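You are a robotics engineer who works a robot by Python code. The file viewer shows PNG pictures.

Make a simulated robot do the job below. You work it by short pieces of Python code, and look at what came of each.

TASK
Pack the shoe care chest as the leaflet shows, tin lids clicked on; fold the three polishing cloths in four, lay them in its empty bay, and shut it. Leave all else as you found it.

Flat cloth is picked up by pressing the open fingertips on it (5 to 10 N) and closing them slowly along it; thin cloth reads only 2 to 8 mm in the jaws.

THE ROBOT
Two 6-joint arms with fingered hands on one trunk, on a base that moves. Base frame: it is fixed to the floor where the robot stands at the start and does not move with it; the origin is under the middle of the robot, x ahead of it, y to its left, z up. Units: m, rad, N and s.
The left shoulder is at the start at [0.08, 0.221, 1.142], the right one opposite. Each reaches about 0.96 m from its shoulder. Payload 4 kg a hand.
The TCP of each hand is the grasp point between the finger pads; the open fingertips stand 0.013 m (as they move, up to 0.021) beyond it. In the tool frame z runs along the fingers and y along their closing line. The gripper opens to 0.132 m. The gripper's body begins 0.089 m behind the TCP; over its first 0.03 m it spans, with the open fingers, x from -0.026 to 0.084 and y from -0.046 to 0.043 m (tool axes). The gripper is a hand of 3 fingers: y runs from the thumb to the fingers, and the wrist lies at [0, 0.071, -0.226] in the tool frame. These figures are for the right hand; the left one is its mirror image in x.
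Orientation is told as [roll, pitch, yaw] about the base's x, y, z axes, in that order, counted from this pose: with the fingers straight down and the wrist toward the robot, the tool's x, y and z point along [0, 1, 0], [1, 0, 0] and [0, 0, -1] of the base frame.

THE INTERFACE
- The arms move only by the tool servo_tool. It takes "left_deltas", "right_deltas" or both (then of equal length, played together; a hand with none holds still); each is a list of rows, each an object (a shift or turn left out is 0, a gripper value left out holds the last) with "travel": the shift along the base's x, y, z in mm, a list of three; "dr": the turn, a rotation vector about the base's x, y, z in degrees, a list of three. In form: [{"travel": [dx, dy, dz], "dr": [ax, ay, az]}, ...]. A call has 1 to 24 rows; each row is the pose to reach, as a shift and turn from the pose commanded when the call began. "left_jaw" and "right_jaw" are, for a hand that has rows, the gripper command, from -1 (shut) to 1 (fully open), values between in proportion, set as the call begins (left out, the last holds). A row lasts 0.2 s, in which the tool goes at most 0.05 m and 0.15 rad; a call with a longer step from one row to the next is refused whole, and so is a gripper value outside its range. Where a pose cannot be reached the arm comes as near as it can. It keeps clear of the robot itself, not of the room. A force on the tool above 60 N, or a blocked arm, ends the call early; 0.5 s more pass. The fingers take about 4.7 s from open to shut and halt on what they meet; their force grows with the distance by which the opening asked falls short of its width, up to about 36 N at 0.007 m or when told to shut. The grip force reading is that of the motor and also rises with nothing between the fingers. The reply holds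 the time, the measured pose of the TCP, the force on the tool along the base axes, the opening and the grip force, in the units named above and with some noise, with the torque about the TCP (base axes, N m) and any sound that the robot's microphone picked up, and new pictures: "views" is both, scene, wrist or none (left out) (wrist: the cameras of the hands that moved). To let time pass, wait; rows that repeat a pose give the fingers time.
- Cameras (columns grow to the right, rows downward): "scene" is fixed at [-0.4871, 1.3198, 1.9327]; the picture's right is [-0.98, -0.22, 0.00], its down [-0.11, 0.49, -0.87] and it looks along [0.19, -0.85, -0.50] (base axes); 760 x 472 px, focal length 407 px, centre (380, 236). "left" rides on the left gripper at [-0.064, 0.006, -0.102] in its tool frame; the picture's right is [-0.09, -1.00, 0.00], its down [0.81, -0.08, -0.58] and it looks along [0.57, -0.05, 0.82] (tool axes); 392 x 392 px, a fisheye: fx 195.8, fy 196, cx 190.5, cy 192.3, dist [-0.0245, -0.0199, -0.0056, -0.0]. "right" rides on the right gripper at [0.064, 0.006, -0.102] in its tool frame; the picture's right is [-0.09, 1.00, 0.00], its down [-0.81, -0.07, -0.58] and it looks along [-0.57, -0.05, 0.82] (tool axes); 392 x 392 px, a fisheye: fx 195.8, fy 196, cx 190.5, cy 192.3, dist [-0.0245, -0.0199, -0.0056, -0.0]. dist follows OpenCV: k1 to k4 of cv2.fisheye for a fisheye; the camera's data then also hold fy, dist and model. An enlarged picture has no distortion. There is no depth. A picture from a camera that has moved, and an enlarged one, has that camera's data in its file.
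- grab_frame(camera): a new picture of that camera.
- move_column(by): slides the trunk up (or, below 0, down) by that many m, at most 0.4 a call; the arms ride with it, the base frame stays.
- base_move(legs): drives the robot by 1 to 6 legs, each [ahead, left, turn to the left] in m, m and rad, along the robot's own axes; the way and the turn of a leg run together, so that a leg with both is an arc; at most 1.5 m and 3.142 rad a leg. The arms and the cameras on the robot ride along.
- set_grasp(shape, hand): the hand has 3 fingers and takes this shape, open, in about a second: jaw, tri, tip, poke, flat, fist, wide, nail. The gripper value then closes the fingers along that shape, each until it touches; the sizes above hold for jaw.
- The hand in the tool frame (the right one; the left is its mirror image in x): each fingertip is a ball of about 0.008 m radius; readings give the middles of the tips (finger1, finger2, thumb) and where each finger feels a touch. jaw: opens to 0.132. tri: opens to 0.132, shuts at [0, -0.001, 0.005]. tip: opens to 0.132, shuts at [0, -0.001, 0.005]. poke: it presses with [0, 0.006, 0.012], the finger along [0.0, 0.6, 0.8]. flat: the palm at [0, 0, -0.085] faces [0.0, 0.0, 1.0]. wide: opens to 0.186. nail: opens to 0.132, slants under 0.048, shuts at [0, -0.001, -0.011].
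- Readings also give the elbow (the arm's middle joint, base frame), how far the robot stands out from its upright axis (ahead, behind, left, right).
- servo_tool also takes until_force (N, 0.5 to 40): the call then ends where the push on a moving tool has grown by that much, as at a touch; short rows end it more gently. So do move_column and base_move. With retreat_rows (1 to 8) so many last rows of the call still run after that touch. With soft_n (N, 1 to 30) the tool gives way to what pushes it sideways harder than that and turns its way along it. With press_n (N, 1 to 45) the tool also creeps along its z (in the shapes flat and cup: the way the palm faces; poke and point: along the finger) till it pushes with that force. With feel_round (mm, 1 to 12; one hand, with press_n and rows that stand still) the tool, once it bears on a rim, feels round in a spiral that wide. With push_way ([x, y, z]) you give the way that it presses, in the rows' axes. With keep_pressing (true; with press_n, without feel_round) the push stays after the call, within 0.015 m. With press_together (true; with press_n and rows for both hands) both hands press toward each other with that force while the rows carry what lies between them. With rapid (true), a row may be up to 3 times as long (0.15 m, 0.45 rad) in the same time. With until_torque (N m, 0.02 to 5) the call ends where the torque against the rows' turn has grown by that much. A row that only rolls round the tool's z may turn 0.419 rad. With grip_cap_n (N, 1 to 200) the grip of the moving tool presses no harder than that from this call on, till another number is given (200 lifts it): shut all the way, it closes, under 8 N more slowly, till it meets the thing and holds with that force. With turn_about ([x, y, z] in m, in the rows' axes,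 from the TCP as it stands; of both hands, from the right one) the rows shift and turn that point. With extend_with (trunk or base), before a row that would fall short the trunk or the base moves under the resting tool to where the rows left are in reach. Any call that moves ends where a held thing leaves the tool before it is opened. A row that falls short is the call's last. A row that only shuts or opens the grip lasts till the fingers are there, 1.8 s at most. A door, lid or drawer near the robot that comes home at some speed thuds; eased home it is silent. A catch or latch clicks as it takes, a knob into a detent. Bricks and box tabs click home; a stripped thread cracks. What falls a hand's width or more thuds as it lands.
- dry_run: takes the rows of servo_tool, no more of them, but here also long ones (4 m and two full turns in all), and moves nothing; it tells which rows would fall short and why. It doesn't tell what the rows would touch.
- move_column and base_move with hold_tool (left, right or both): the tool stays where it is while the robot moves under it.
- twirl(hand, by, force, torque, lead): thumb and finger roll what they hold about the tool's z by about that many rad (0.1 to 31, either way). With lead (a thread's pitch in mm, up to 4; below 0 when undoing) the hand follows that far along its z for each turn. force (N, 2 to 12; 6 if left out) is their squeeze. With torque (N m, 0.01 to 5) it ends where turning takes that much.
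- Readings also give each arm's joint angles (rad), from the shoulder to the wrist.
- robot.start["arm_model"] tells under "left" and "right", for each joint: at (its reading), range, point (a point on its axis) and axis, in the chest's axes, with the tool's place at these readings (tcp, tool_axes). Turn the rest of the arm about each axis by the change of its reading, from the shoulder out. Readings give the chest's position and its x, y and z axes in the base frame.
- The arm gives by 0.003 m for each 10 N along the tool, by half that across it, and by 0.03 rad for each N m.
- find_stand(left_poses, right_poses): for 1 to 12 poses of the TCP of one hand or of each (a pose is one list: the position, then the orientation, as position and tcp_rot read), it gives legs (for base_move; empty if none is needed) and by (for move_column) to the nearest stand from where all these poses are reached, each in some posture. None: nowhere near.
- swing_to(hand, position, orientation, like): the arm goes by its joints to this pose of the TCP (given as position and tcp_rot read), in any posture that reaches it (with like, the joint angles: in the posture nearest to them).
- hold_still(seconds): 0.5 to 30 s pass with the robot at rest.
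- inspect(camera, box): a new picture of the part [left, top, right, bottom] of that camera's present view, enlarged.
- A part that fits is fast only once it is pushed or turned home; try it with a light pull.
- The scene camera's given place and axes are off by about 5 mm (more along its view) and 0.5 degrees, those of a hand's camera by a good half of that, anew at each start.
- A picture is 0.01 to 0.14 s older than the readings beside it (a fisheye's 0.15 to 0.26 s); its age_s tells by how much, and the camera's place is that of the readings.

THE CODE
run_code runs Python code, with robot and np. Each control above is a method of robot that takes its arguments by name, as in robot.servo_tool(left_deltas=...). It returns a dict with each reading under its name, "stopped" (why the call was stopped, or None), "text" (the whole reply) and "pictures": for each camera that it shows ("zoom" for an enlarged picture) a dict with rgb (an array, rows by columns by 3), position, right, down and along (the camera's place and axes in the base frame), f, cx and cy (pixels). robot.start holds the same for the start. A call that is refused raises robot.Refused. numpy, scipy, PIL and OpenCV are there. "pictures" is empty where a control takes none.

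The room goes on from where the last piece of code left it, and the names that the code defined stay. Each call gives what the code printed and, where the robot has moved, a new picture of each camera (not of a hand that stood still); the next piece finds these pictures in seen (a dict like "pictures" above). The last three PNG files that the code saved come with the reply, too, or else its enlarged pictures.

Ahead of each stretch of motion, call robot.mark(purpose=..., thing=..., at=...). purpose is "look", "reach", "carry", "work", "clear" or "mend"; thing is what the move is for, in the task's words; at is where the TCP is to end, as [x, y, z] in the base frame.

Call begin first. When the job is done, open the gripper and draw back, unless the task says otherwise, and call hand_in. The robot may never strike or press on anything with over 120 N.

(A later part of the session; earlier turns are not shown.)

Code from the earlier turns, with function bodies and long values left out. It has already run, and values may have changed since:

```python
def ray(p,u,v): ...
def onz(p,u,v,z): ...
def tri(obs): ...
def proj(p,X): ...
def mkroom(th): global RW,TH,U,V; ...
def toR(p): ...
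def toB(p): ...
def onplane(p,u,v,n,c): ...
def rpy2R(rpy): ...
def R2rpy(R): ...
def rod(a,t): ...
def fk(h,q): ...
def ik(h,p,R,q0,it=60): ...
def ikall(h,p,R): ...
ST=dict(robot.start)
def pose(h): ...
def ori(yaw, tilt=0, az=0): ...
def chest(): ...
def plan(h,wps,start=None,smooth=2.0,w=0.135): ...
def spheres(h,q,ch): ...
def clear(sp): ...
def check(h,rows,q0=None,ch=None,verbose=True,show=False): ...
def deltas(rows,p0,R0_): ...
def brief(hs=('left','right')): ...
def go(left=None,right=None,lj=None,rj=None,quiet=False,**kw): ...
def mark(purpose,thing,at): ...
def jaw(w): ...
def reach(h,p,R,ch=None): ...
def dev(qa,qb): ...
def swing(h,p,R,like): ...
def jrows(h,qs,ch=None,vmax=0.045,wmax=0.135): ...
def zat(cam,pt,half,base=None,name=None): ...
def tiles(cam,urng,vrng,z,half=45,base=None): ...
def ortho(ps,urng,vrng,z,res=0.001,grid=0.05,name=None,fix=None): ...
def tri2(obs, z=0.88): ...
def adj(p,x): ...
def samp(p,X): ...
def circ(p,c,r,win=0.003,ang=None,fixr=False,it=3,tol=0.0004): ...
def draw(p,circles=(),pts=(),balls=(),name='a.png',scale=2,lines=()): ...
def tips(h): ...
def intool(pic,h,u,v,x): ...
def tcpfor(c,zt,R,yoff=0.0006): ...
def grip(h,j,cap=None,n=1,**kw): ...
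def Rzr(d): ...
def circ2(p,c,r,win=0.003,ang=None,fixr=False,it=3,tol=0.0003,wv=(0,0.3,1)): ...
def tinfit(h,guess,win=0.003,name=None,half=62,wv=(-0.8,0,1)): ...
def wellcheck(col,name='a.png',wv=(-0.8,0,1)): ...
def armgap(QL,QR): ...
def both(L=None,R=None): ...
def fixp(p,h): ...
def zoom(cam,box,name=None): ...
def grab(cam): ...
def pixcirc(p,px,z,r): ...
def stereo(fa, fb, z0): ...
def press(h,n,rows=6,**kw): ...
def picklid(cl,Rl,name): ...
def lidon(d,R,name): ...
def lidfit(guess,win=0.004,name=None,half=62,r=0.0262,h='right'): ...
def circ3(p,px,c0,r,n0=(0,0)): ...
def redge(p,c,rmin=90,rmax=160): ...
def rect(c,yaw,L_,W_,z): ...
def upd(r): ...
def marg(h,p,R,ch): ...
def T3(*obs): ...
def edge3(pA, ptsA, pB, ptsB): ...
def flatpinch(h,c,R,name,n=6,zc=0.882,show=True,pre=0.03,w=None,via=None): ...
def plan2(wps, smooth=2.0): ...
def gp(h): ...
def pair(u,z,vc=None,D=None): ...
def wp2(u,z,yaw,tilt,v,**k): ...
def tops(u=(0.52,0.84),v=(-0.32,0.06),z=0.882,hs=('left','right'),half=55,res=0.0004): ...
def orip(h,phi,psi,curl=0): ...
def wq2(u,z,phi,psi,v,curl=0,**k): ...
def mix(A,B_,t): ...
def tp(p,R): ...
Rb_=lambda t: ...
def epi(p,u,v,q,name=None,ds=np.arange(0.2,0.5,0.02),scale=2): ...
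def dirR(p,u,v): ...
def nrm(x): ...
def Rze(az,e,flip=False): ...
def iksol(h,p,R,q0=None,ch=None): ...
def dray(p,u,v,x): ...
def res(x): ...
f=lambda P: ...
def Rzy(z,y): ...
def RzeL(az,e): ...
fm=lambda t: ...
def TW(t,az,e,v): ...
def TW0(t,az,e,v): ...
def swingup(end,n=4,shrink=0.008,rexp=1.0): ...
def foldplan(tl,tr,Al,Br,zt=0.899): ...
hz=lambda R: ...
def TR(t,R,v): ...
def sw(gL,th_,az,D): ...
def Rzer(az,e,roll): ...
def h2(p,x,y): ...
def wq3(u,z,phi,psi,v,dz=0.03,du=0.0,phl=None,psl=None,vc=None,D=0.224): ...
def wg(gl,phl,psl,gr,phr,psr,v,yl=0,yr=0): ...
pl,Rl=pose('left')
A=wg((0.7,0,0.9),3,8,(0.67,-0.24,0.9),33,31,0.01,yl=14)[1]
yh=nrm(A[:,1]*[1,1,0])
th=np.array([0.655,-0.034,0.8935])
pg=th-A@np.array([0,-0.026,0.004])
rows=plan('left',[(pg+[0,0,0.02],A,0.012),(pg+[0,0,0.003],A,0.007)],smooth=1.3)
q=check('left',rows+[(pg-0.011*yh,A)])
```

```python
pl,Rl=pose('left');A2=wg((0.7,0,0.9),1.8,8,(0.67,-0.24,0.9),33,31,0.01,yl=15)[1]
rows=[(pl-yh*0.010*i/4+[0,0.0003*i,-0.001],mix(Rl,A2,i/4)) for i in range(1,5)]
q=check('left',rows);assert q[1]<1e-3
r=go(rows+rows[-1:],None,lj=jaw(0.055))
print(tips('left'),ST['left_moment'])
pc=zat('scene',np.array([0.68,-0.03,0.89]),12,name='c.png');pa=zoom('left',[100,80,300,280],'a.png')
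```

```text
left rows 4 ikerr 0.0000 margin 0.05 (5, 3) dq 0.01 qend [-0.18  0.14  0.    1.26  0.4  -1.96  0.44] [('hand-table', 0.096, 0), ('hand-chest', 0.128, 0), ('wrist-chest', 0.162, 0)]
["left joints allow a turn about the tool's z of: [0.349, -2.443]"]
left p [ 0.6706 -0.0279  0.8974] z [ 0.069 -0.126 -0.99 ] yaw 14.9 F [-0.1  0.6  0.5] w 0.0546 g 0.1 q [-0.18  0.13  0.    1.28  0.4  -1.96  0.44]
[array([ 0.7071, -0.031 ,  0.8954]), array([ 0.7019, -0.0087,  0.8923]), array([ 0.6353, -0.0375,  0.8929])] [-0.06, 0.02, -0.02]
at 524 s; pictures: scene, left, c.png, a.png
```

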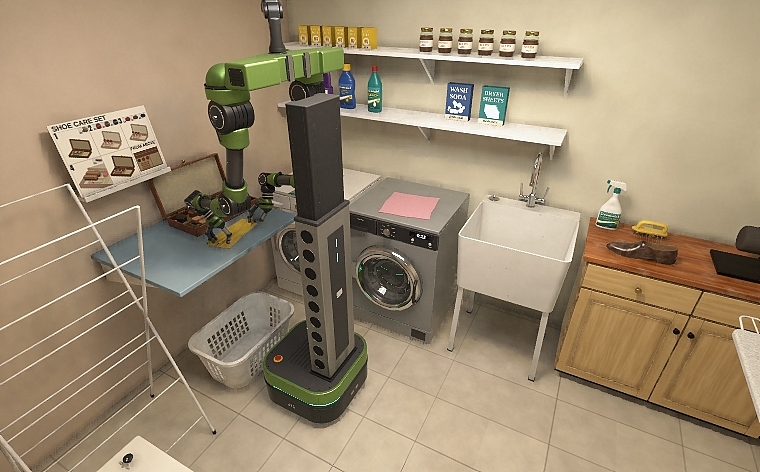

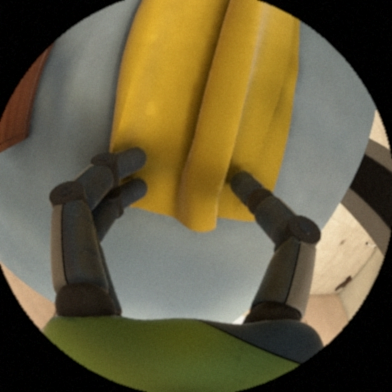

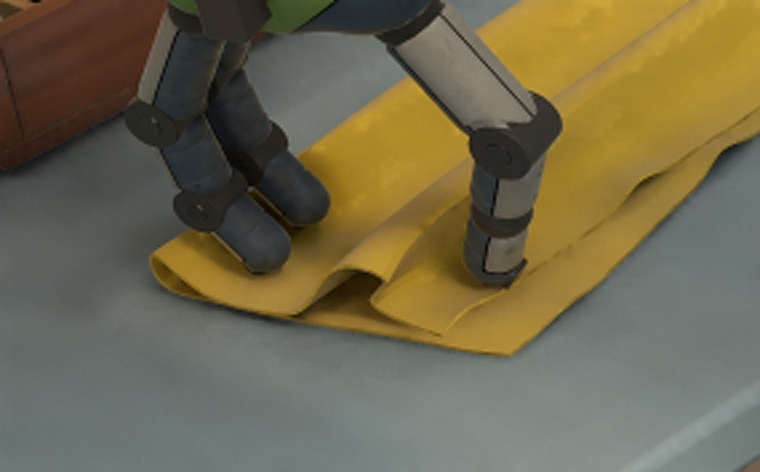

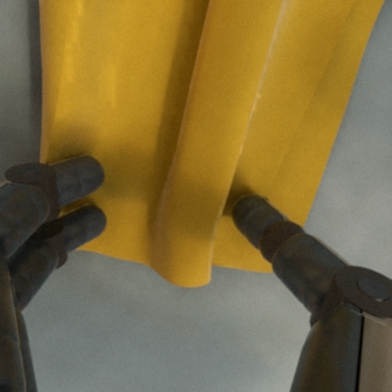

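```python
pl,Rl=pose('left');A2=wg((0.7,0,0.9),0.9,8,(0.67,-0.24,0.9),33,31,0.01,yl=16)[1]
rows=[(pl-yh*0.008*i/4+[0,0.0003*i,-0.0006],mix(Rl,A2,i/4)) for i in range(1,5)]
q=check('left',rows);assert q[1]<1e-3
r=go(rows+rows[-1:],None,lj=jaw(0.073))
print(tips('left'),ST['left_moment'])
pc=zat('scene',np.array([0.68,-0.03,0.89]),12,name='c.png');pa=zoom('left',[100,80,300,280],'a.png')
```

```text
left rows 4 ikerr 0.0000 margin 0.04 (5, 3) dq 0.01 qend [-0.18  0.13  0.    1.28  0.42 -1.97  0.46] [('hand-table', 0.096, 3), ('hand-chest', 0.133, 0), ('wrist-chest', 0.163, 0)]
["left joints allow a turn about the tool's z of: [0.175, -2.443]"]
left p [ 0.6619 -0.0287  0.8968] z [ 0.054 -0.131 -0.99 ] yaw 15.7 F [0.1 1.  0.4] w 0.073 g 0.1 q [-0.18  0.12  0.    1.3   0.42 -1.97  0.46]
[array([ 0.7084, -0.0286,  0.8939]), array([ 0.7024, -0.0054,  0.8909]), array([ 0.6175, -0.0419,  0.8923])] [-0.12, 0.04, 0.01]
at 525 s; pictures: scene, left, c.png, a.png
```

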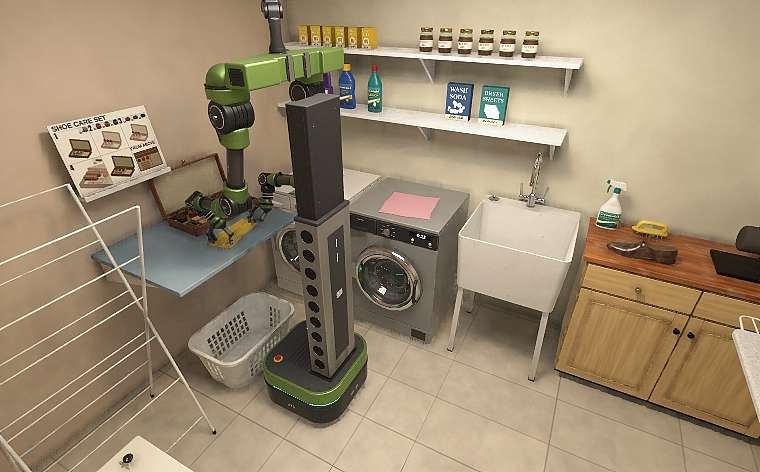

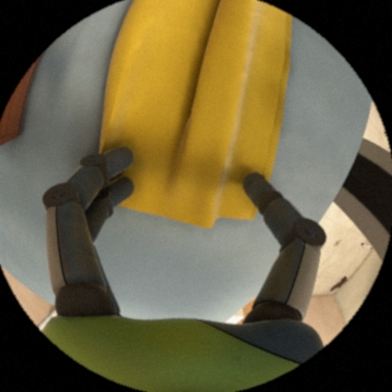

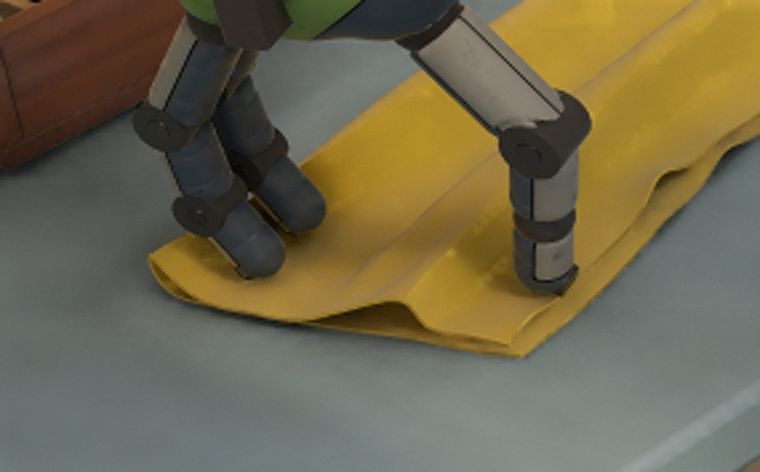

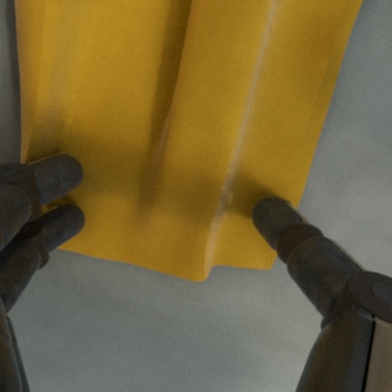

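```python
o=tops(u=(0.58,0.82),v=(-0.30,0.05),z=0.885,res=0.00035)
pc=zat('scene',np.array([0.69,-0.2,0.89]),12,name='c.png');brief(['right']);print(tips('right'))
```

```text
right p [ 0.6727 -0.2446  0.906 ] z [ 0.465  0.517 -0.719] yaw -0.3 F [-4.2 -1.2 -0.9] w 0.0 g 29.5 q [ 0.04 -0.13  0.    1.53  0.4  -1.61 -0.4 ]
[array([ 0.6731, -0.2305,  0.9066]), array([ 0.6791, -0.2529,  0.8979]), array([ 0.6703, -0.2441,  0.904 ])]
at 525 s; pictures: a.png, b.png, c.png
```

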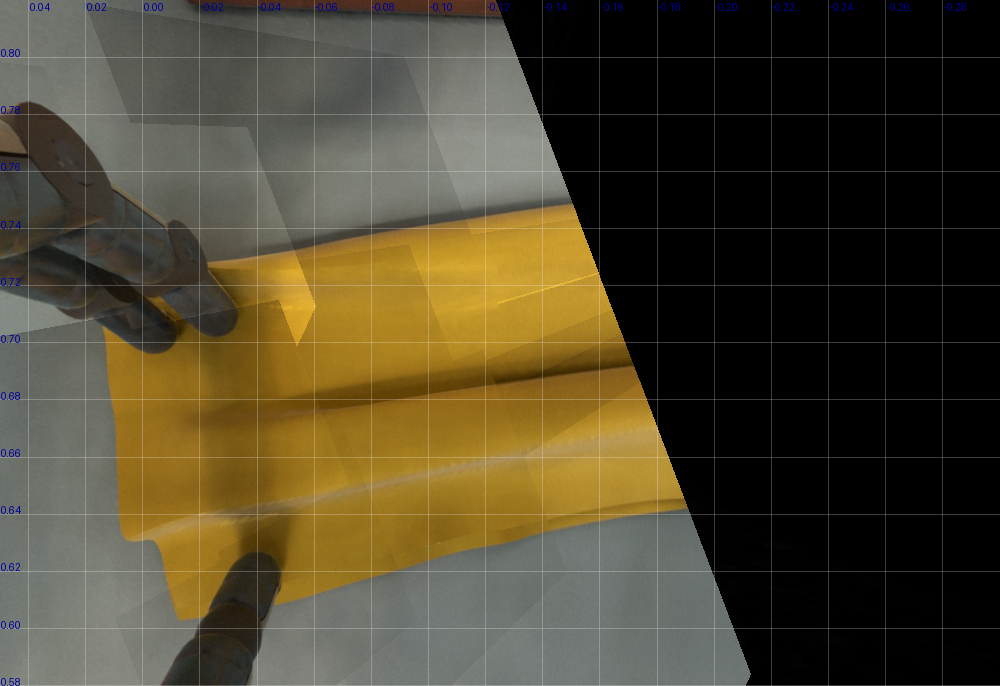

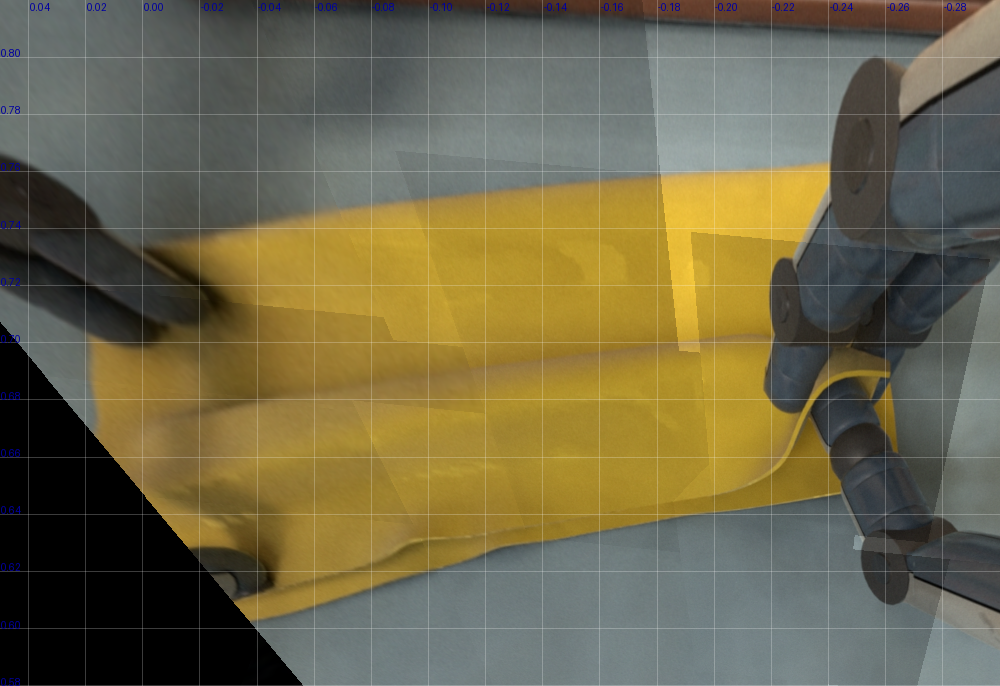

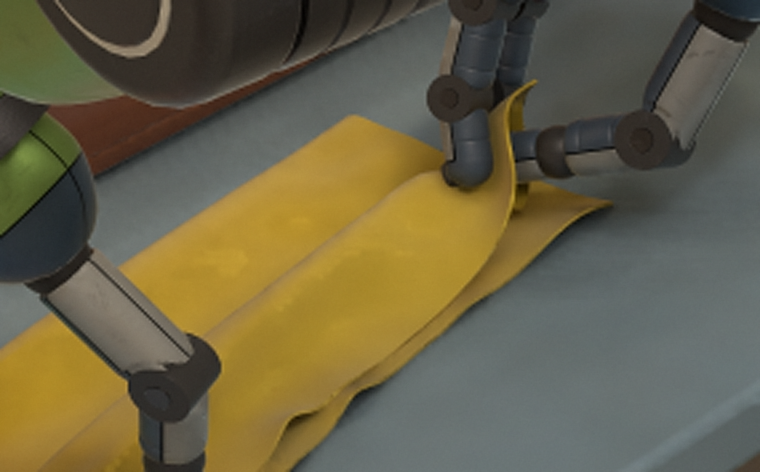

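```python
pr,Rr=pose('right')
rows=plan('right',[(pr+[-0.004,-0.002,0.007],Rr,0.02,5),(pr+[-0.026,-0.007,0.008],Rr,0.009),(pr+[-0.034,-0.010,0.04],Rr,0.014)],smooth=1.3)
q=check('right',rows);assert q[1]<1e-3
mark('clear','yellow cloth',rows[-1][0])
r=go(None,rows,rj=jaw(0.034))
```

```text
right rows 12 ikerr 0.0000 margin 0.28 (5, 11) dq 0.05 qend [ 0.09 -0.24  0.    1.74  0.4  -1.73 -0.4 ] [('hand-table', 0.071, 0), ('wrist-table', 0.165, 0), ('hand-chest', 0.169, 0)]
["right joints allow a turn about the tool's z of: [3.491, -2.443]"]
right p [ 0.6387 -0.2553  0.9459] z [ 0.465  0.516 -0.719] yaw -0.4 F [-3.6 -0.7 -1.6] w 0.0339 g 0.1 q [ 0.09 -0.24  0.    1.75  0.4  -1.73 -0.4 ]
at 529 s; pictures: scene, right
```

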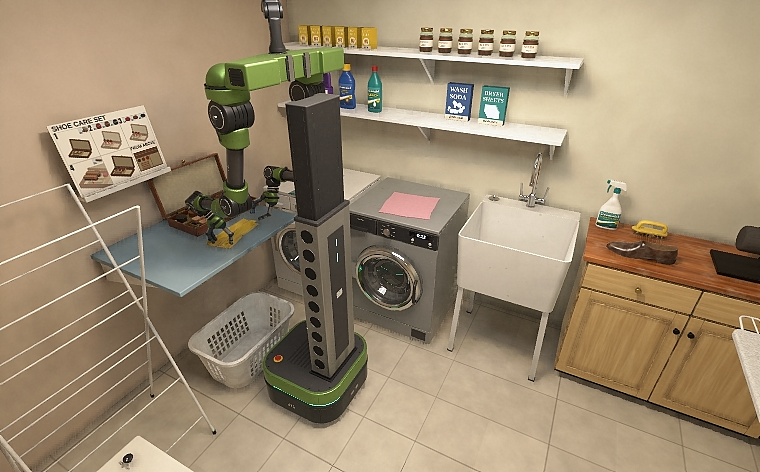

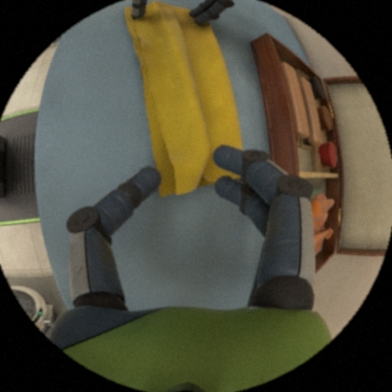

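```python
o=tops(u=(0.58,0.82),v=(-0.30,0.05),z=0.885,res=0.00035,hs=('right',))
pc=zat('scene',np.array([0.69,-0.2,0.89]),12,name='c.png');pb=zoom('right',[140,60,330,250],'b.png')
```

```text
at 529 s; pictures: a.png, c.png, b.png
```

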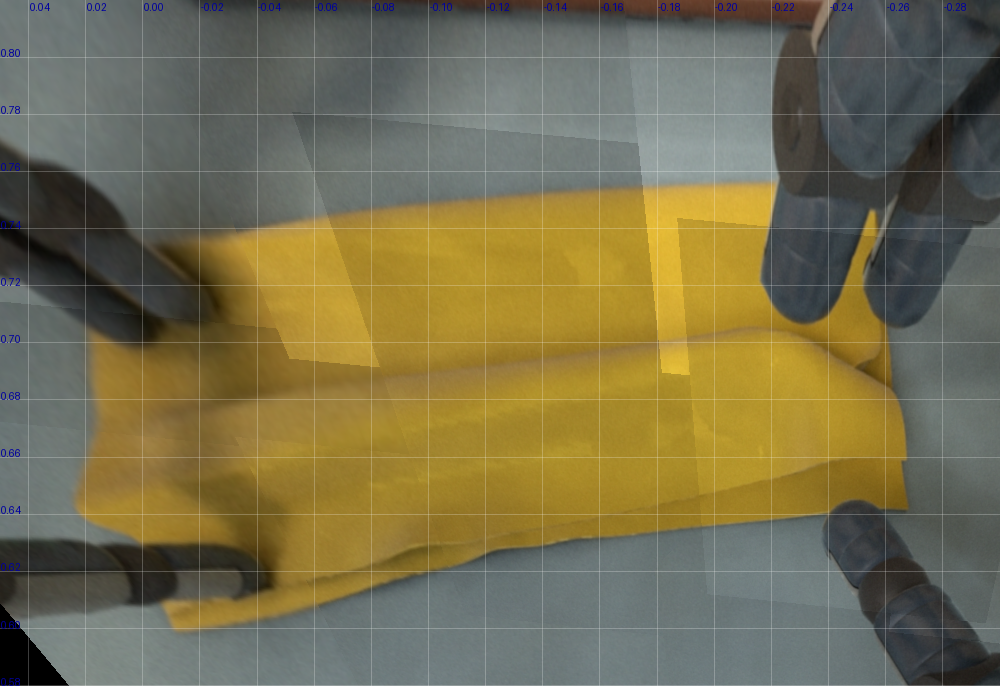

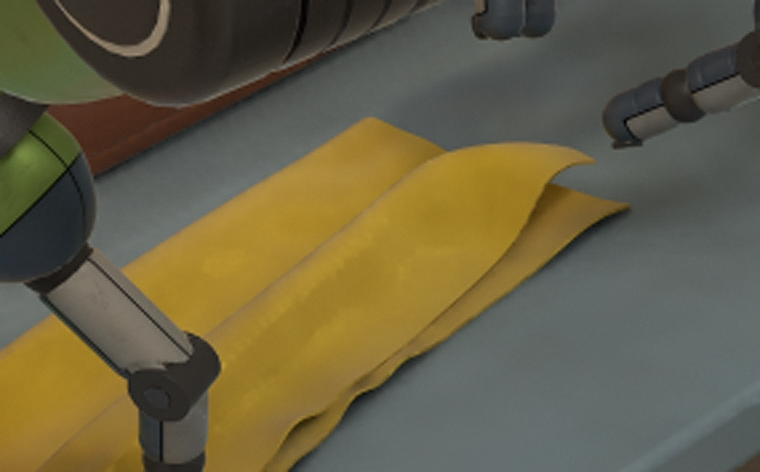

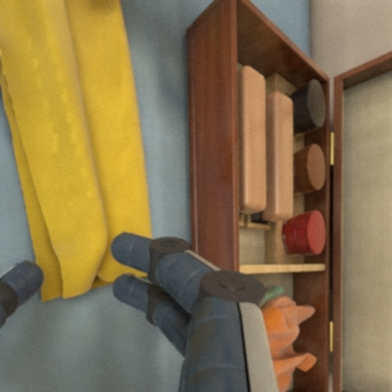

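```python
B_=wg((0.7,0,0.9),3,8,(0.67,-0.24,0.9),3.5,5,0.01,yr=-15)[3];yhr=nrm(B_[:,1]*[1,1,0])
th=np.array([0.657,-0.213,0.8935])
pg=th-B_@np.array([0,-0.029,0.004])
pr,Rr=pose('right')
rows=plan('right',[(pg+[-0.008,-0.005,0.035],mix(Rr,B_,0.8),0.015),(pg+[0,0,0.018],B_,0.01),(pg+[0,0,0.001],B_,0.006)],smooth=1.3)
q=check('right',rows+[(pg+0.016*yhr,B_)]);print(both(None,rows))
assert q[1]<1e-3
mark('mend','smooth the ruck of the yellow cloth',pg)
r=go(None,rows,rj=jaw(0.041))
print(tips('right'),ST['right_moment'])
pc=zat('scene',np.array([0.69,-0.2,0.89]),12,name='c.png');pb=zoom('right',[100,80,300,280],'b.png')
```

```text
right rows 12 ikerr 0.0000 margin 0.01 (5, 6) dq 0.17 qend [-0.2   0.23  0.    1.17  0.35 -1.94  0.46] [('hand-table', 0.099, 11), ('hand-chest', 0.109, 11), ('wrist-chest', 0.15, 11)]
right rows 11 ikerr 0.0000 margin 0.01 (5, 6) dq 0.17 qend [-0.21  0.18  0.    1.23  0.36 -1.95  0.48] [('hand-table', 0.1, 10), ('hand-chest', 0.122, 10), ('wrist-chest', 0.156, 10)]
arm gap 0.047 ('hand', 'hand', 10)
0.04674242547035395
["right joints allow a turn about the tool's z of: [2.443, -0.349]"]
right p [ 0.6843 -0.2201  0.9003] z [ 0.081  0.069 -0.994] yaw -14.7 F [-1.2  0.2 -0.7] w 0.0397 g 0.0 q [-0.22  0.17  0.    1.25  0.36 -1.96  0.48]
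[array([ 0.7151, -0.2151,  0.8986]), array([ 0.7087, -0.2381,  0.8959]), array([ 0.6557, -0.2136,  0.8942])] [-0.05, -0.16, 0.04]
at 532 s; pictures: scene, right, c.png, b.png
```

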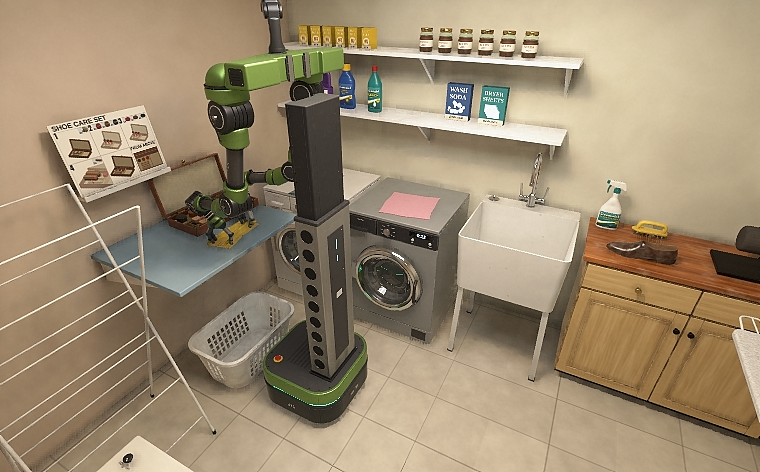

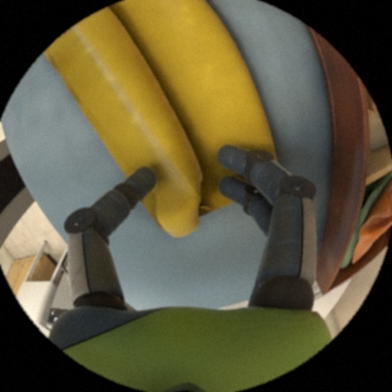

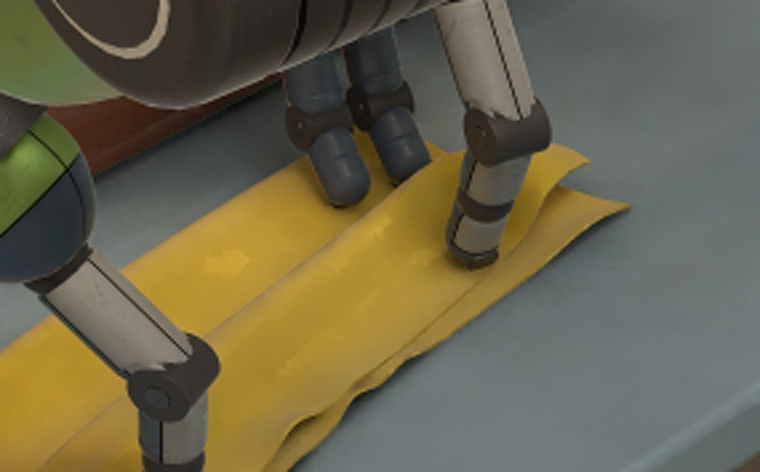

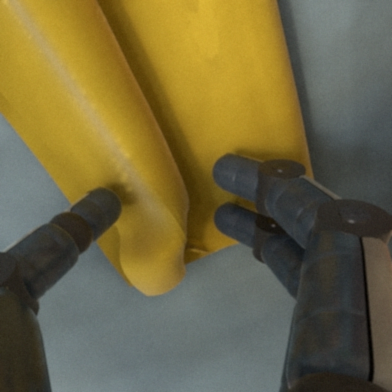

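```python
pr,Rr=pose('right');pl,Rl=pose('left')
B1=wg((0.7,0,0.9),3,8,(0.67,-0.24,0.9),2.6,5,0.01,yr=-15)[3];B2=wg((0.7,0,0.9),3,8,(0.67,-0.24,0.9),1.7,5,0.01,yr=-15)[3]
A2=wg((0.7,0,0.9),2.5,8,(0.67,-0.24,0.9),33,31,0.01,yl=16)[1]
p1=pr+[0,0,-0.0035]
r=go([(pl,A2)],[(p1,B1)],quiet=True)
print(tips('right'),tips('left'))
pr,Rr=pose('right');pl,Rl=pose('left')
Rw=[(p1+yhr*0.0145*i/6+[0,0.0003*i,0],mix(B1,B2,i/6)) for i in range(1,7)]
L=[(pl+yh*0.006*min(i,3)/3,A2) for i in range(1,7)]
qr=check('right',Rw);ql=check('left',L);assert qr[1]<1e-3 and ql[1]<1e-3
r=go(L,Rw,lj=jaw(0.085),rj=jaw(0.071))
print(tips('right'),tips('left'))
pc=zat('scene',np.array([0.69,-0.12,0.89]),20,name='c.png');pb=zoom('right',[100,80,300,280],'b.png');pa=zoom('left',[80,80,300,280],'a.png')
```

```text
["left joints allow a turn about the tool's z of: [3.491, -2.443]", "right joints allow a turn about the tool's z of: [2.443, -3.491]"]
[array([ 0.7154, -0.2155,  0.8956]), array([ 0.7087, -0.2384,  0.8929]), array([ 0.6559, -0.2135,  0.8921])] [array([ 0.7086, -0.028 ,  0.8954]), array([ 0.7025, -0.0048,  0.8925]), array([ 0.6178, -0.0419,  0.8917])]
right rows 6 ikerr 0.0000 margin 0.06 (5, 0) dq 0.03 qend [-0.2   0.25  0.    1.13  0.37 -1.95  0.46] [('hand-table', 0.096, 0), ('hand-chest', 0.106, 5), ('wrist-chest', 0.144, 5)]
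left rows 6 ikerr 0.0000 margin 0.06 (5, 0) dq 0.02 qend [-0.18  0.12  0.    1.29  0.41 -1.95  0.46] [('hand-table', 0.096, 0), ('hand-chest', 0.135, 5), ('wrist-chest', 0.166, 2)]
["left joints allow a turn about the tool's z of: [3.491, -2.443]", "right joints allow a turn about the tool's z of: [2.443, -3.491]"]
left p [ 0.6677 -0.027   0.8965] z [ 0.079 -0.125 -0.989] yaw 16.1 F [-0.3  0.8  0.9] w 0.0446 g 1.1 q [-0.18  0.12  0.    1.3   0.41 -1.95  0.46]
right p [ 0.6982 -0.2222  0.8961] z [ 0.048  0.077 -0.996] yaw -15.0 F [-0.7  0.5  1.3] w 0.0318 g 1.9 q [-0.2   0.24  0.    1.14  0.37 -1.95  0.46]
[array([ 0.7216, -0.2162,  0.8927]), array([ 0.7151, -0.2381,  0.8913]), array([ 0.6744, -0.2154,  0.8926])] [array([ 0.6992, -0.0315,  0.8944]), array([ 0.6913, -0.0087,  0.891 ]), array([ 0.6382, -0.0353,  0.8922])]
at 535 s; pictures: scene, right, left, c.png, b.png, a.png
```

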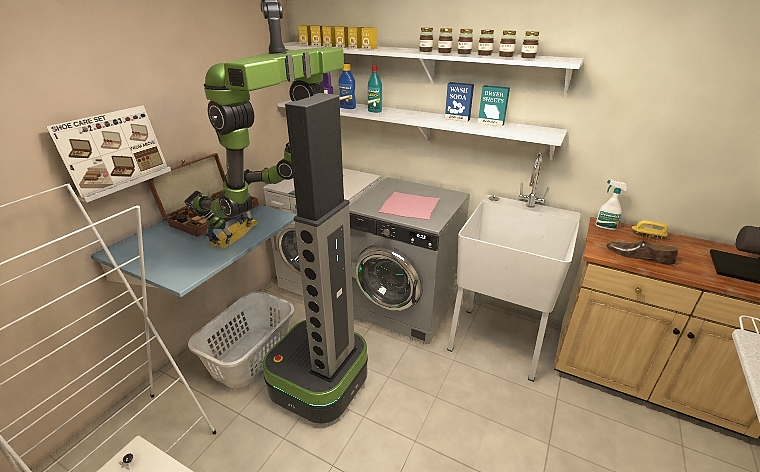

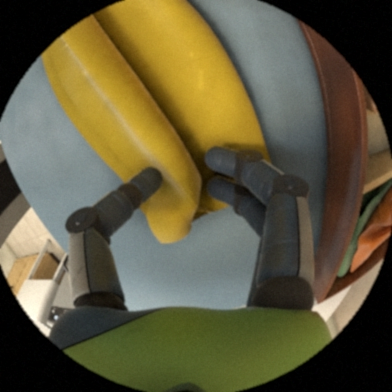

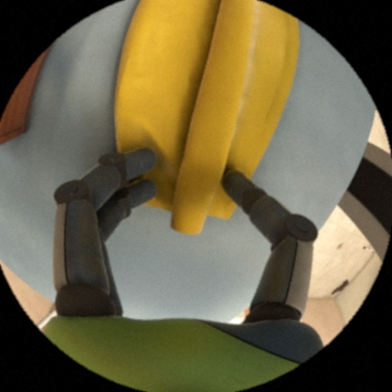

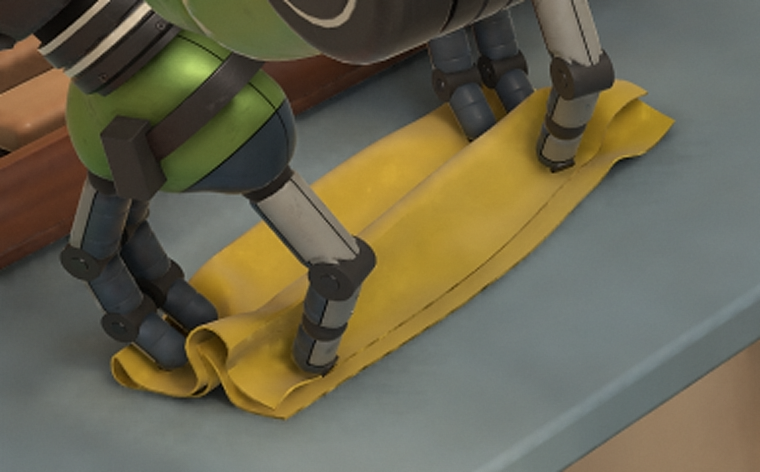

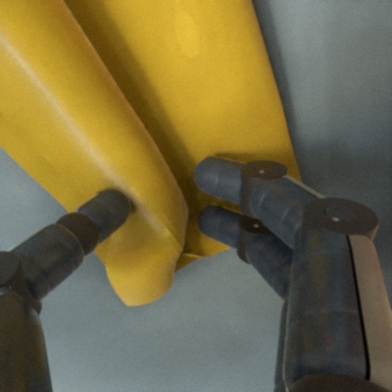

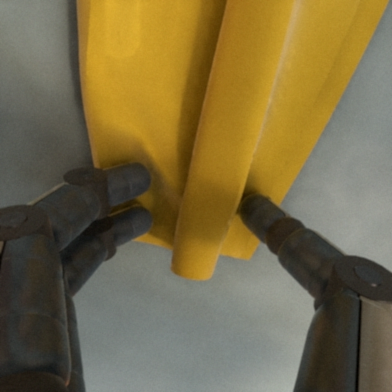

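```python
pl,Rl=pose('left');pr,Rr=pose('right')
A=ori(45,12,-10);B_=ori(-42,8,10)
L=plan('left',[(pl+[0,0,0.015],Rl,0.008),(np.array([0.645,-0.02,0.955]),A,0.018)],smooth=1.4)
Rw=plan('right',[(pr+[0,0,0.015],Rr,0.008),(np.array([0.715,-0.23,0.965]),B_,0.018)],smooth=1.4)
ql=check('left',L);qr=check('right',Rw);print(both(L,Rw));assert ql[1]<2e-3 and qr[1]<2e-3
mark('mend','smooth the ruck of the yellow cloth',Rw[-1][0])
r=go(L,Rw,lj=jaw(0.045),rj=jaw(0.032))
```

```text
left rows 8 ikerr 0.0000 margin 0.02 (5, 2) dq 0.12 qend [-0.17 -0.1   0.    1.72  0.57 -1.82  0.98] [('hand-table', 0.098, 0), ('hand-chest', 0.136, 0), ('wrist-chest', 0.168, 0)]
right rows 7 ikerr 0.0000 margin 0.02 (5, 2) dq 0.13 qend [-0.15  0.14  0.    1.48  0.56 -1.92  0.95] [('hand-table', 0.099, 0), ('hand-chest', 0.107, 0), ('wrist-chest', 0.146, 0)]
left rows 8 ikerr 0.0000 margin 0.02 (5, 2) dq 0.12 qend [-0.17 -0.1   0.    1.72  0.57 -1.82  0.98] [('hand-table', 0.098, 0), ('hand-chest', 0.136, 0), ('wrist-chest', 0.168, 0)]
right rows 7 ikerr 0.0000 margin 0.02 (5, 2) dq 0.13 qend [-0.15  0.14  0.    1.48  0.56 -1.92  0.95] [('hand-table', 0.099, 0), ('hand-chest', 0.107, 0), ('wrist-chest', 0.146, 0)]
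arm gap 0.053 ('hand', 'hand', 1)
0.053218666231528676
["left joints allow a turn about the tool's z of: [0.349, -1.92]", "right joints allow a turn about the tool's z of: [1.92, -0.175]"]
left p [ 0.6448 -0.0204  0.9549] z [ 0.204 -0.035 -0.978] yaw 45.6 F [0.5 0.7 0.3] w 0.0442 g 0.0 q [-0.17 -0.11  0.    1.73  0.57 -1.82  0.98]
right p [ 0.7148 -0.2293  0.9653] z [ 0.139  0.027 -0.99 ] yaw -42.0 F [-1.2 -0.1 -1.6] w 0.031 g 0.0 q [-0.15  0.13  0.    1.49  0.56 -1.92  0.95]
at 537 s; pictures: scene, right, left
```

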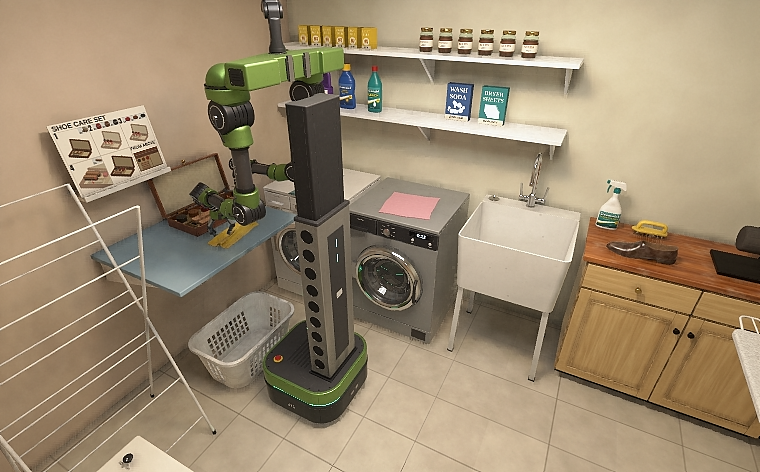

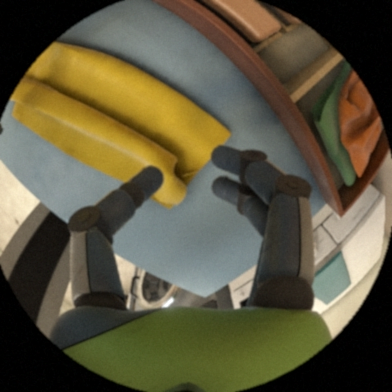

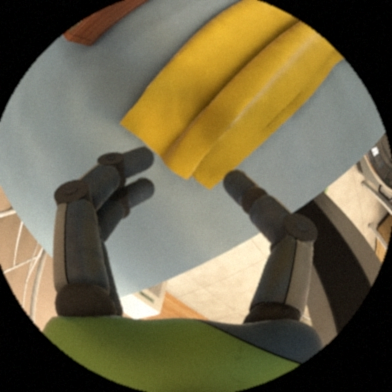

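```python
o=tops(u=(0.58,0.82),v=(-0.30,0.05),z=0.885,res=0.00035)
pc=zat('scene',np.array([0.69,-0.12,0.89]),20,name='c.png')
```

```text
at 537 s; pictures: a.png, b.png, c.png
```

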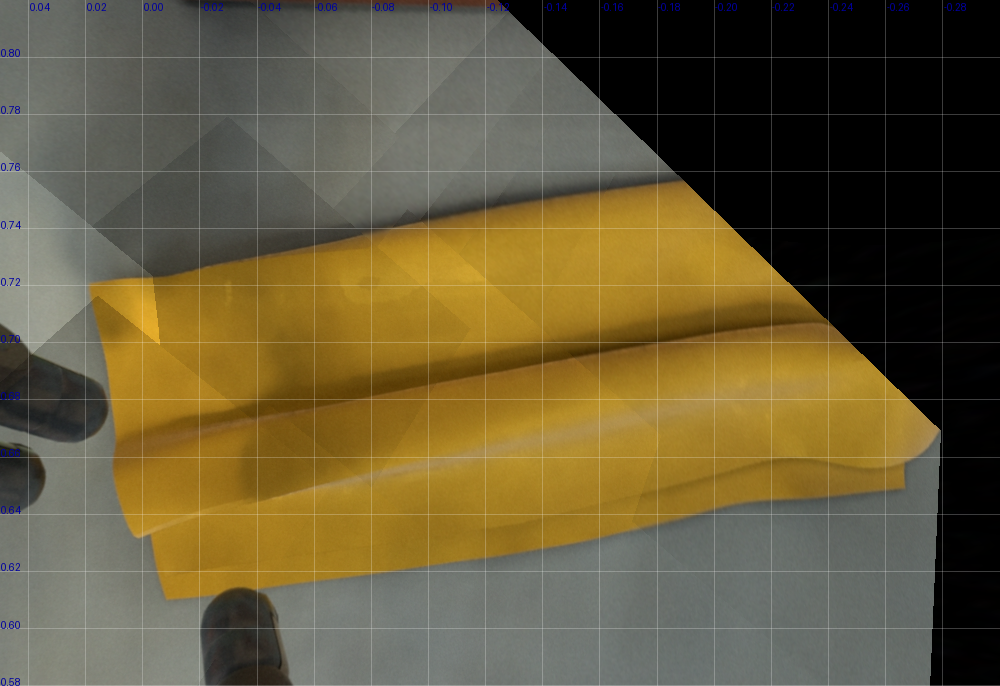

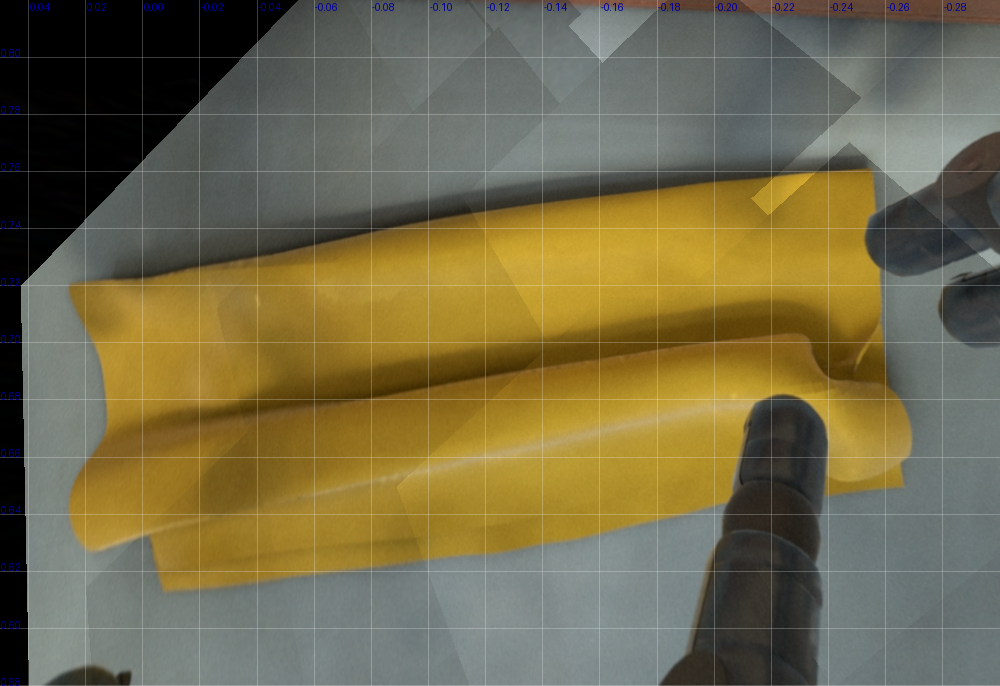

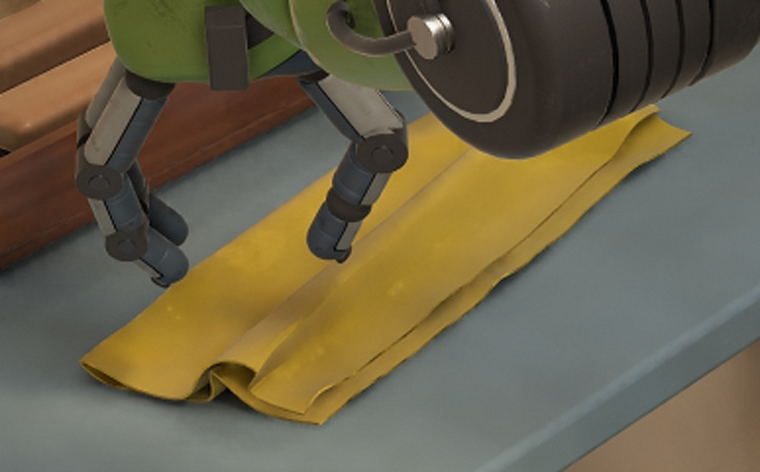

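```python
av=nrm(np.array([-0.147,0.989,0]));bv=np.array([av[1],-av[0],0]);c0=np.array([0.630,-0.137,0])
def anchorR(tilt,roll):
    A=ori(98.4,tilt,8.4);return rod(bv,np.radians(roll))@A
def tipw(p,R,s): return [p+R@np.array(t) for t in ((-0.012*s,0.102,-0.013),(0.012*s,0.102,-0.013),(0,-0.102,-0.013))]
for tilt in (50,55):
    best=min(((abs(min(t[2] for t in tipw(np.zeros(3),anchorR(tilt,ro),1)[:2])-tipw(np.zeros(3),anchorR(tilt,ro),1)[2][2]),ro) for ro in np.arange(-6,6,0.1)))
    A=anchorR(tilt,best[1]);pA=np.array([0.667,-0.232,0.893])-A@np.array([0,-0.102,-0.013])
    B_=ori(-81.6,0,8);pB=c0+0.076*bv+[0,0,0.893]-B_@np.array([0,0,-0.013])
    print(tilt,best,pA,tipw(pA,A,1),pB,tipw(pB,B_,1))
    L=plan('left',[(np.array([0.60,-0.08,0.965]),mix(pose('left')[1],A,0.6),0.03),(pA+[-0.01,0,0.05],A,0.03),(pA,A,0.015)],smooth=1.6)
    Rw=plan('right',[(np.array([0.73,-0.2,0.965]),mix(pose('right')[1],B_,0.6),0.008),(pB+[0.005,0,0.055],B_,0.014),(pB,B_,0.015)],smooth=1.6)
    both(L,Rw);check('right',[(pB,B_),(pB+0.06*bv,B_)],q0=check('right',Rw,verbose=False)[0])
```

```text
50 (np.float64(7.130655864461162e-05), np.float64(2.5999999999999694)) [ 0.6619 -0.1294  0.8893] [array([ 0.6449, -0.0297,  0.9114]), array([ 0.6295, -0.0311,  0.8931]), array([ 0.667, -0.232,  0.893])] [ 0.7052 -0.1258  0.88  ] [array([ 0.7082, -0.2285,  0.893 ]), array([ 0.7319, -0.225 ,  0.893 ]), array([ 0.6903, -0.0249,  0.893 ])]
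left rows 14 ikerr 0.0000 margin 0.16 (6, 13) dq 0.40 qend [-0.82 -0.22  0.    1.38 -0.74 -0.2   2.84] [('hand-table', 0.045, 13), ('wrist-table', 0.103, 13), ('fore-table', 0.15, 13)]
right rows 16 ikerr 0.0000 margin 0.10 (5, 0) dq 0.10 qend [-0.35  0.2   0.    1.14  0.72 -1.26  1.57] [('hand-chest', 0.052, 15), ('hand-table', 0.08, 15), ('wrist-chest', 0.137, 15)]
arm gap -0.012 ('fing', 'fing', 15)
right rows 2 ikerr 0.0000 margin 0.74 (5, 0) dq 0.30 qend [-0.33  0.4   0.    0.84  0.74 -1.21  1.49] [('hand-chest', 0.035, 1), ('hand-table', 0.08, 1), ('wrist-chest', 0.115, 1)]
55 (np.float64(0.0001475779224525981), np.float64(2.7999999999999687)) [ 0.6626 -0.1293  0.8905] [array([ 0.6441, -0.0299,  0.9128]), array([ 0.6304, -0.031 ,  0.8931]), array([ 0.667, -0.232,  0.893])] [ 0.7052 -0.1258  0.88  ] [array([ 0.7082, -0.2285,  0.893 ]), array([ 0.7319, -0.225 ,  0.893 ]), array([ 0.6903, -0.0249,  0.893 ])]
left rows 14 ikerr 0.1168 margin 0.00 (6, 10) dq 0.52 qend [-0.88 -0.21  0.    1.34 -1.3  -0.23  3.  ] [('hand-table', 0.042, 13), ('wrist-table', 0.09, 13), ('fore-table', 0.145, 13)]
right rows 16 ikerr 0.0000 margin 0.10 (5, 0) dq 0.10 qend [-0.35  0.2   0.    1.14  0.72 -1.26  1.57] [('hand-chest', 0.052, 15), ('hand-table', 0.08, 15), ('wrist-chest', 0.137, 15)]
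arm gap -0.016 ('fing', 'fing', 14)
right rows 2 ikerr 0.0000 margin 0.74 (5, 0) dq 0.30 qend [-0.33  0.4   0.    0.84  0.74 -1.21  1.49] [('hand-chest', 0.035, 1), ('hand-table', 0.08, 1), ('wrist-chest', 0.115, 1)]
at 537 s; pictures: none, as the robot has not moved
```

```python
def handpts(h,p,R):
    s=1 if h=='right' else -1;S=[]
    for t,rr in (([0,0.045,-0.19],0.048),([0,0.02,-0.16],0.046),([0,0,-0.125],0.04),([s*0.064,0.006,-0.108],0.025),([s*0.05,0.006,-0.14],0.02)):S.append((p+R@np.array(t),rr))
    for x,sg in ((0.013,1),(-0.013,1),(0,-1)):
        for a,b in (((0.03,-0.105),(0.075,-0.065)),((0.075,-0.065),(0.102,-0.013))):
            for t in np.linspace(0,1,5):S.append((p+R@np.array([x,sg*(a[0]+(b[0]-a[0])*t),a[1]+(b[1]-a[1])*t]),0.011))
    return S
def hgap(pl,Rl,pr,Rr): return min(np.linalg.norm(a-b)-r1-r2 for a,r1 in handpts('left',pl,Rl) for b,r2 in handpts('right',pr,Rr))
def level(R0_,thumb_dz=0):
    f=lambda ro:(lambda T:abs(min(T[0][2],T[1][2])+thumb_dz-T[2][2]))(tipw(np.zeros(3),rod(bv,np.radians(ro))@R0_,1))
    ro=min(np.arange(-6,6,0.05),key=f);return rod(bv,np.radians(ro))@R0_
for tilt,ts in ((50,8),(55,8),(60,8)):
    B_=level(ori(-80.5,tilt,9.5));pB=np.array([0.636,-0.036,0.893])-B_@np.array([0,-0.102,-0.013])
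    A=level(ori(99.5,ts,9.5));pA=np.array([0.727,-0.228,0.893])-A@np.array([0,-0.102,-0.013])
    print(tilt,'anchor',tipw(pB,B_,1),'stroker',tipw(pA,A,1),'gap %.3f'%hgap(pA,A,pB,B_))
    L=plan('left',[(np.array([0.69,-0.06,0.975]),mix(pose('left')[1],A,0.5),0.015),(pA+[0.008,0,0.06],A,0.012),(pA,A,0.015)],smooth=1.6)
    Rw=plan('right',[(np.array([0.655,-0.21,0.965]),mix(pose('right')[1],B_,0.65),0.03),(pB+[-0.012,0,0.05],B_,0.03),(pB,B_,0.015)],smooth=1.6)
    both(L,Rw);check('left',[(pA,A),(pA+0.06*bv,A)],q0=check('left',L,verbose=False)[0])
```

```text
50 anchor [array([ 0.6621, -0.2387,  0.8931]), array([ 0.6772, -0.2353,  0.9114]), array([ 0.636, -0.036,  0.893])] stroker [array([ 0.7051, -0.0249,  0.8963]), array([ 0.6816, -0.0288,  0.8929]), array([ 0.727, -0.228,  0.893])] gap 0.007
left rows 17 ikerr 0.0000 margin 0.21 (5, 0) dq 0.11 qend [-0.42  0.08  0.    1.29  0.62 -0.95  1.84] [('hand-chest', 0.065, 16), ('hand-table', 0.08, 16), ('wrist-table', 0.159, 16)]
right rows 13 ikerr 0.0000 margin 0.12 (5, 0) dq 0.27 qend [-0.55 -0.28  0.    1.44  1.15 -0.4   0.68] [('hand-table', 0.045, 12), ('wrist-table', 0.087, 12), ('fore-table', 0.146, 12)]
arm gap -0.012 ('fing', 'fing', 16)
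left rows 2 ikerr 0.0000 margin 1.05 (3, 1) dq 0.20 qend [-0.34  0.24  0.    1.08  0.67 -0.95  1.74] [('hand-chest', 0.044, 1), ('hand-table', 0.08, 1), ('wrist-chest', 0.131, 1)]
55 anchor [array([ 0.6629, -0.2386,  0.893 ]), array([ 0.6764, -0.2354,  0.9126]), array([ 0.636, -0.036,  0.893])] stroker [array([ 0.7051, -0.0249,  0.8963]), array([ 0.6816, -0.0288,  0.8929]), array([ 0.727, -0.228,  0.893])] gap 0.017
left rows 17 ikerr 0.0000 margin 0.21 (5, 0) dq 0.11 qend [-0.42  0.08  0.    1.29  0.62 -0.95  1.84] [('hand-chest', 0.065, 16), ('hand-table', 0.08, 16), ('wrist-table', 0.159, 16)]
right rows 13 ikerr 0.0000 margin 0.12 (5, 0) dq 0.30 qend [-0.57 -0.29  0.    1.39  1.42 -0.34  0.36] [('hand-table', 0.037, 12), ('wrist-table', 0.076, 12), ('fore-table', 0.138, 12)]
arm gap -0.010 ('fing', 'fing', 16)
left rows 2 ikerr 0.0000 margin 1.05 (3, 1) dq 0.20 qend [-0.34  0.24  0.    1.08  0.67 -0.95  1.74] [('hand-chest', 0.044, 1), ('hand-table', 0.08, 1), ('wrist-chest', 0.131, 1)]
60 anchor [array([ 0.6638, -0.2385,  0.8929]), array([ 0.6755, -0.2354,  0.9137]), array([ 0.636, -0.036,  0.893])] stroker [array([ 0.7051, -0.0249,  0.8963]), array([ 0.6816, -0.0288,  0.8929]), array([ 0.727, -0.228,  0.893])] gap 0.023
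left rows 17 ikerr 0.0000 margin 0.21 (5, 0) dq 0.11 qend [-0.42  0.08  0.    1.29  0.62 -0.95  1.84] [('hand-chest', 0.065, 16), ('hand-table', 0.08, 16), ('wrist-table', 0.159, 16)]
right rows 14 ikerr 0.0000 margin 0.12 (5, 0) dq 0.29 qend [-0.58 -0.29  0.    1.34  1.78 -0.32 -0.05] [('hand-table', 0.029, 13), ('wrist-table', 0.07, 13), ('fore-table', 0.129, 13)]
arm gap -0.008 ('fing', 'fing', 16)
left rows 2 ikerr 0.0000 margin 1.05 (3, 1) dq 0.20 qend [-0.34  0.24  0.    1.08  0.67 -0.95  1.74] [('hand-chest', 0.044, 1), ('hand-table', 0.08, 1), ('wrist-chest', 0.131, 1)]
at 537 s; pictures: none, as the robot has not moved
```

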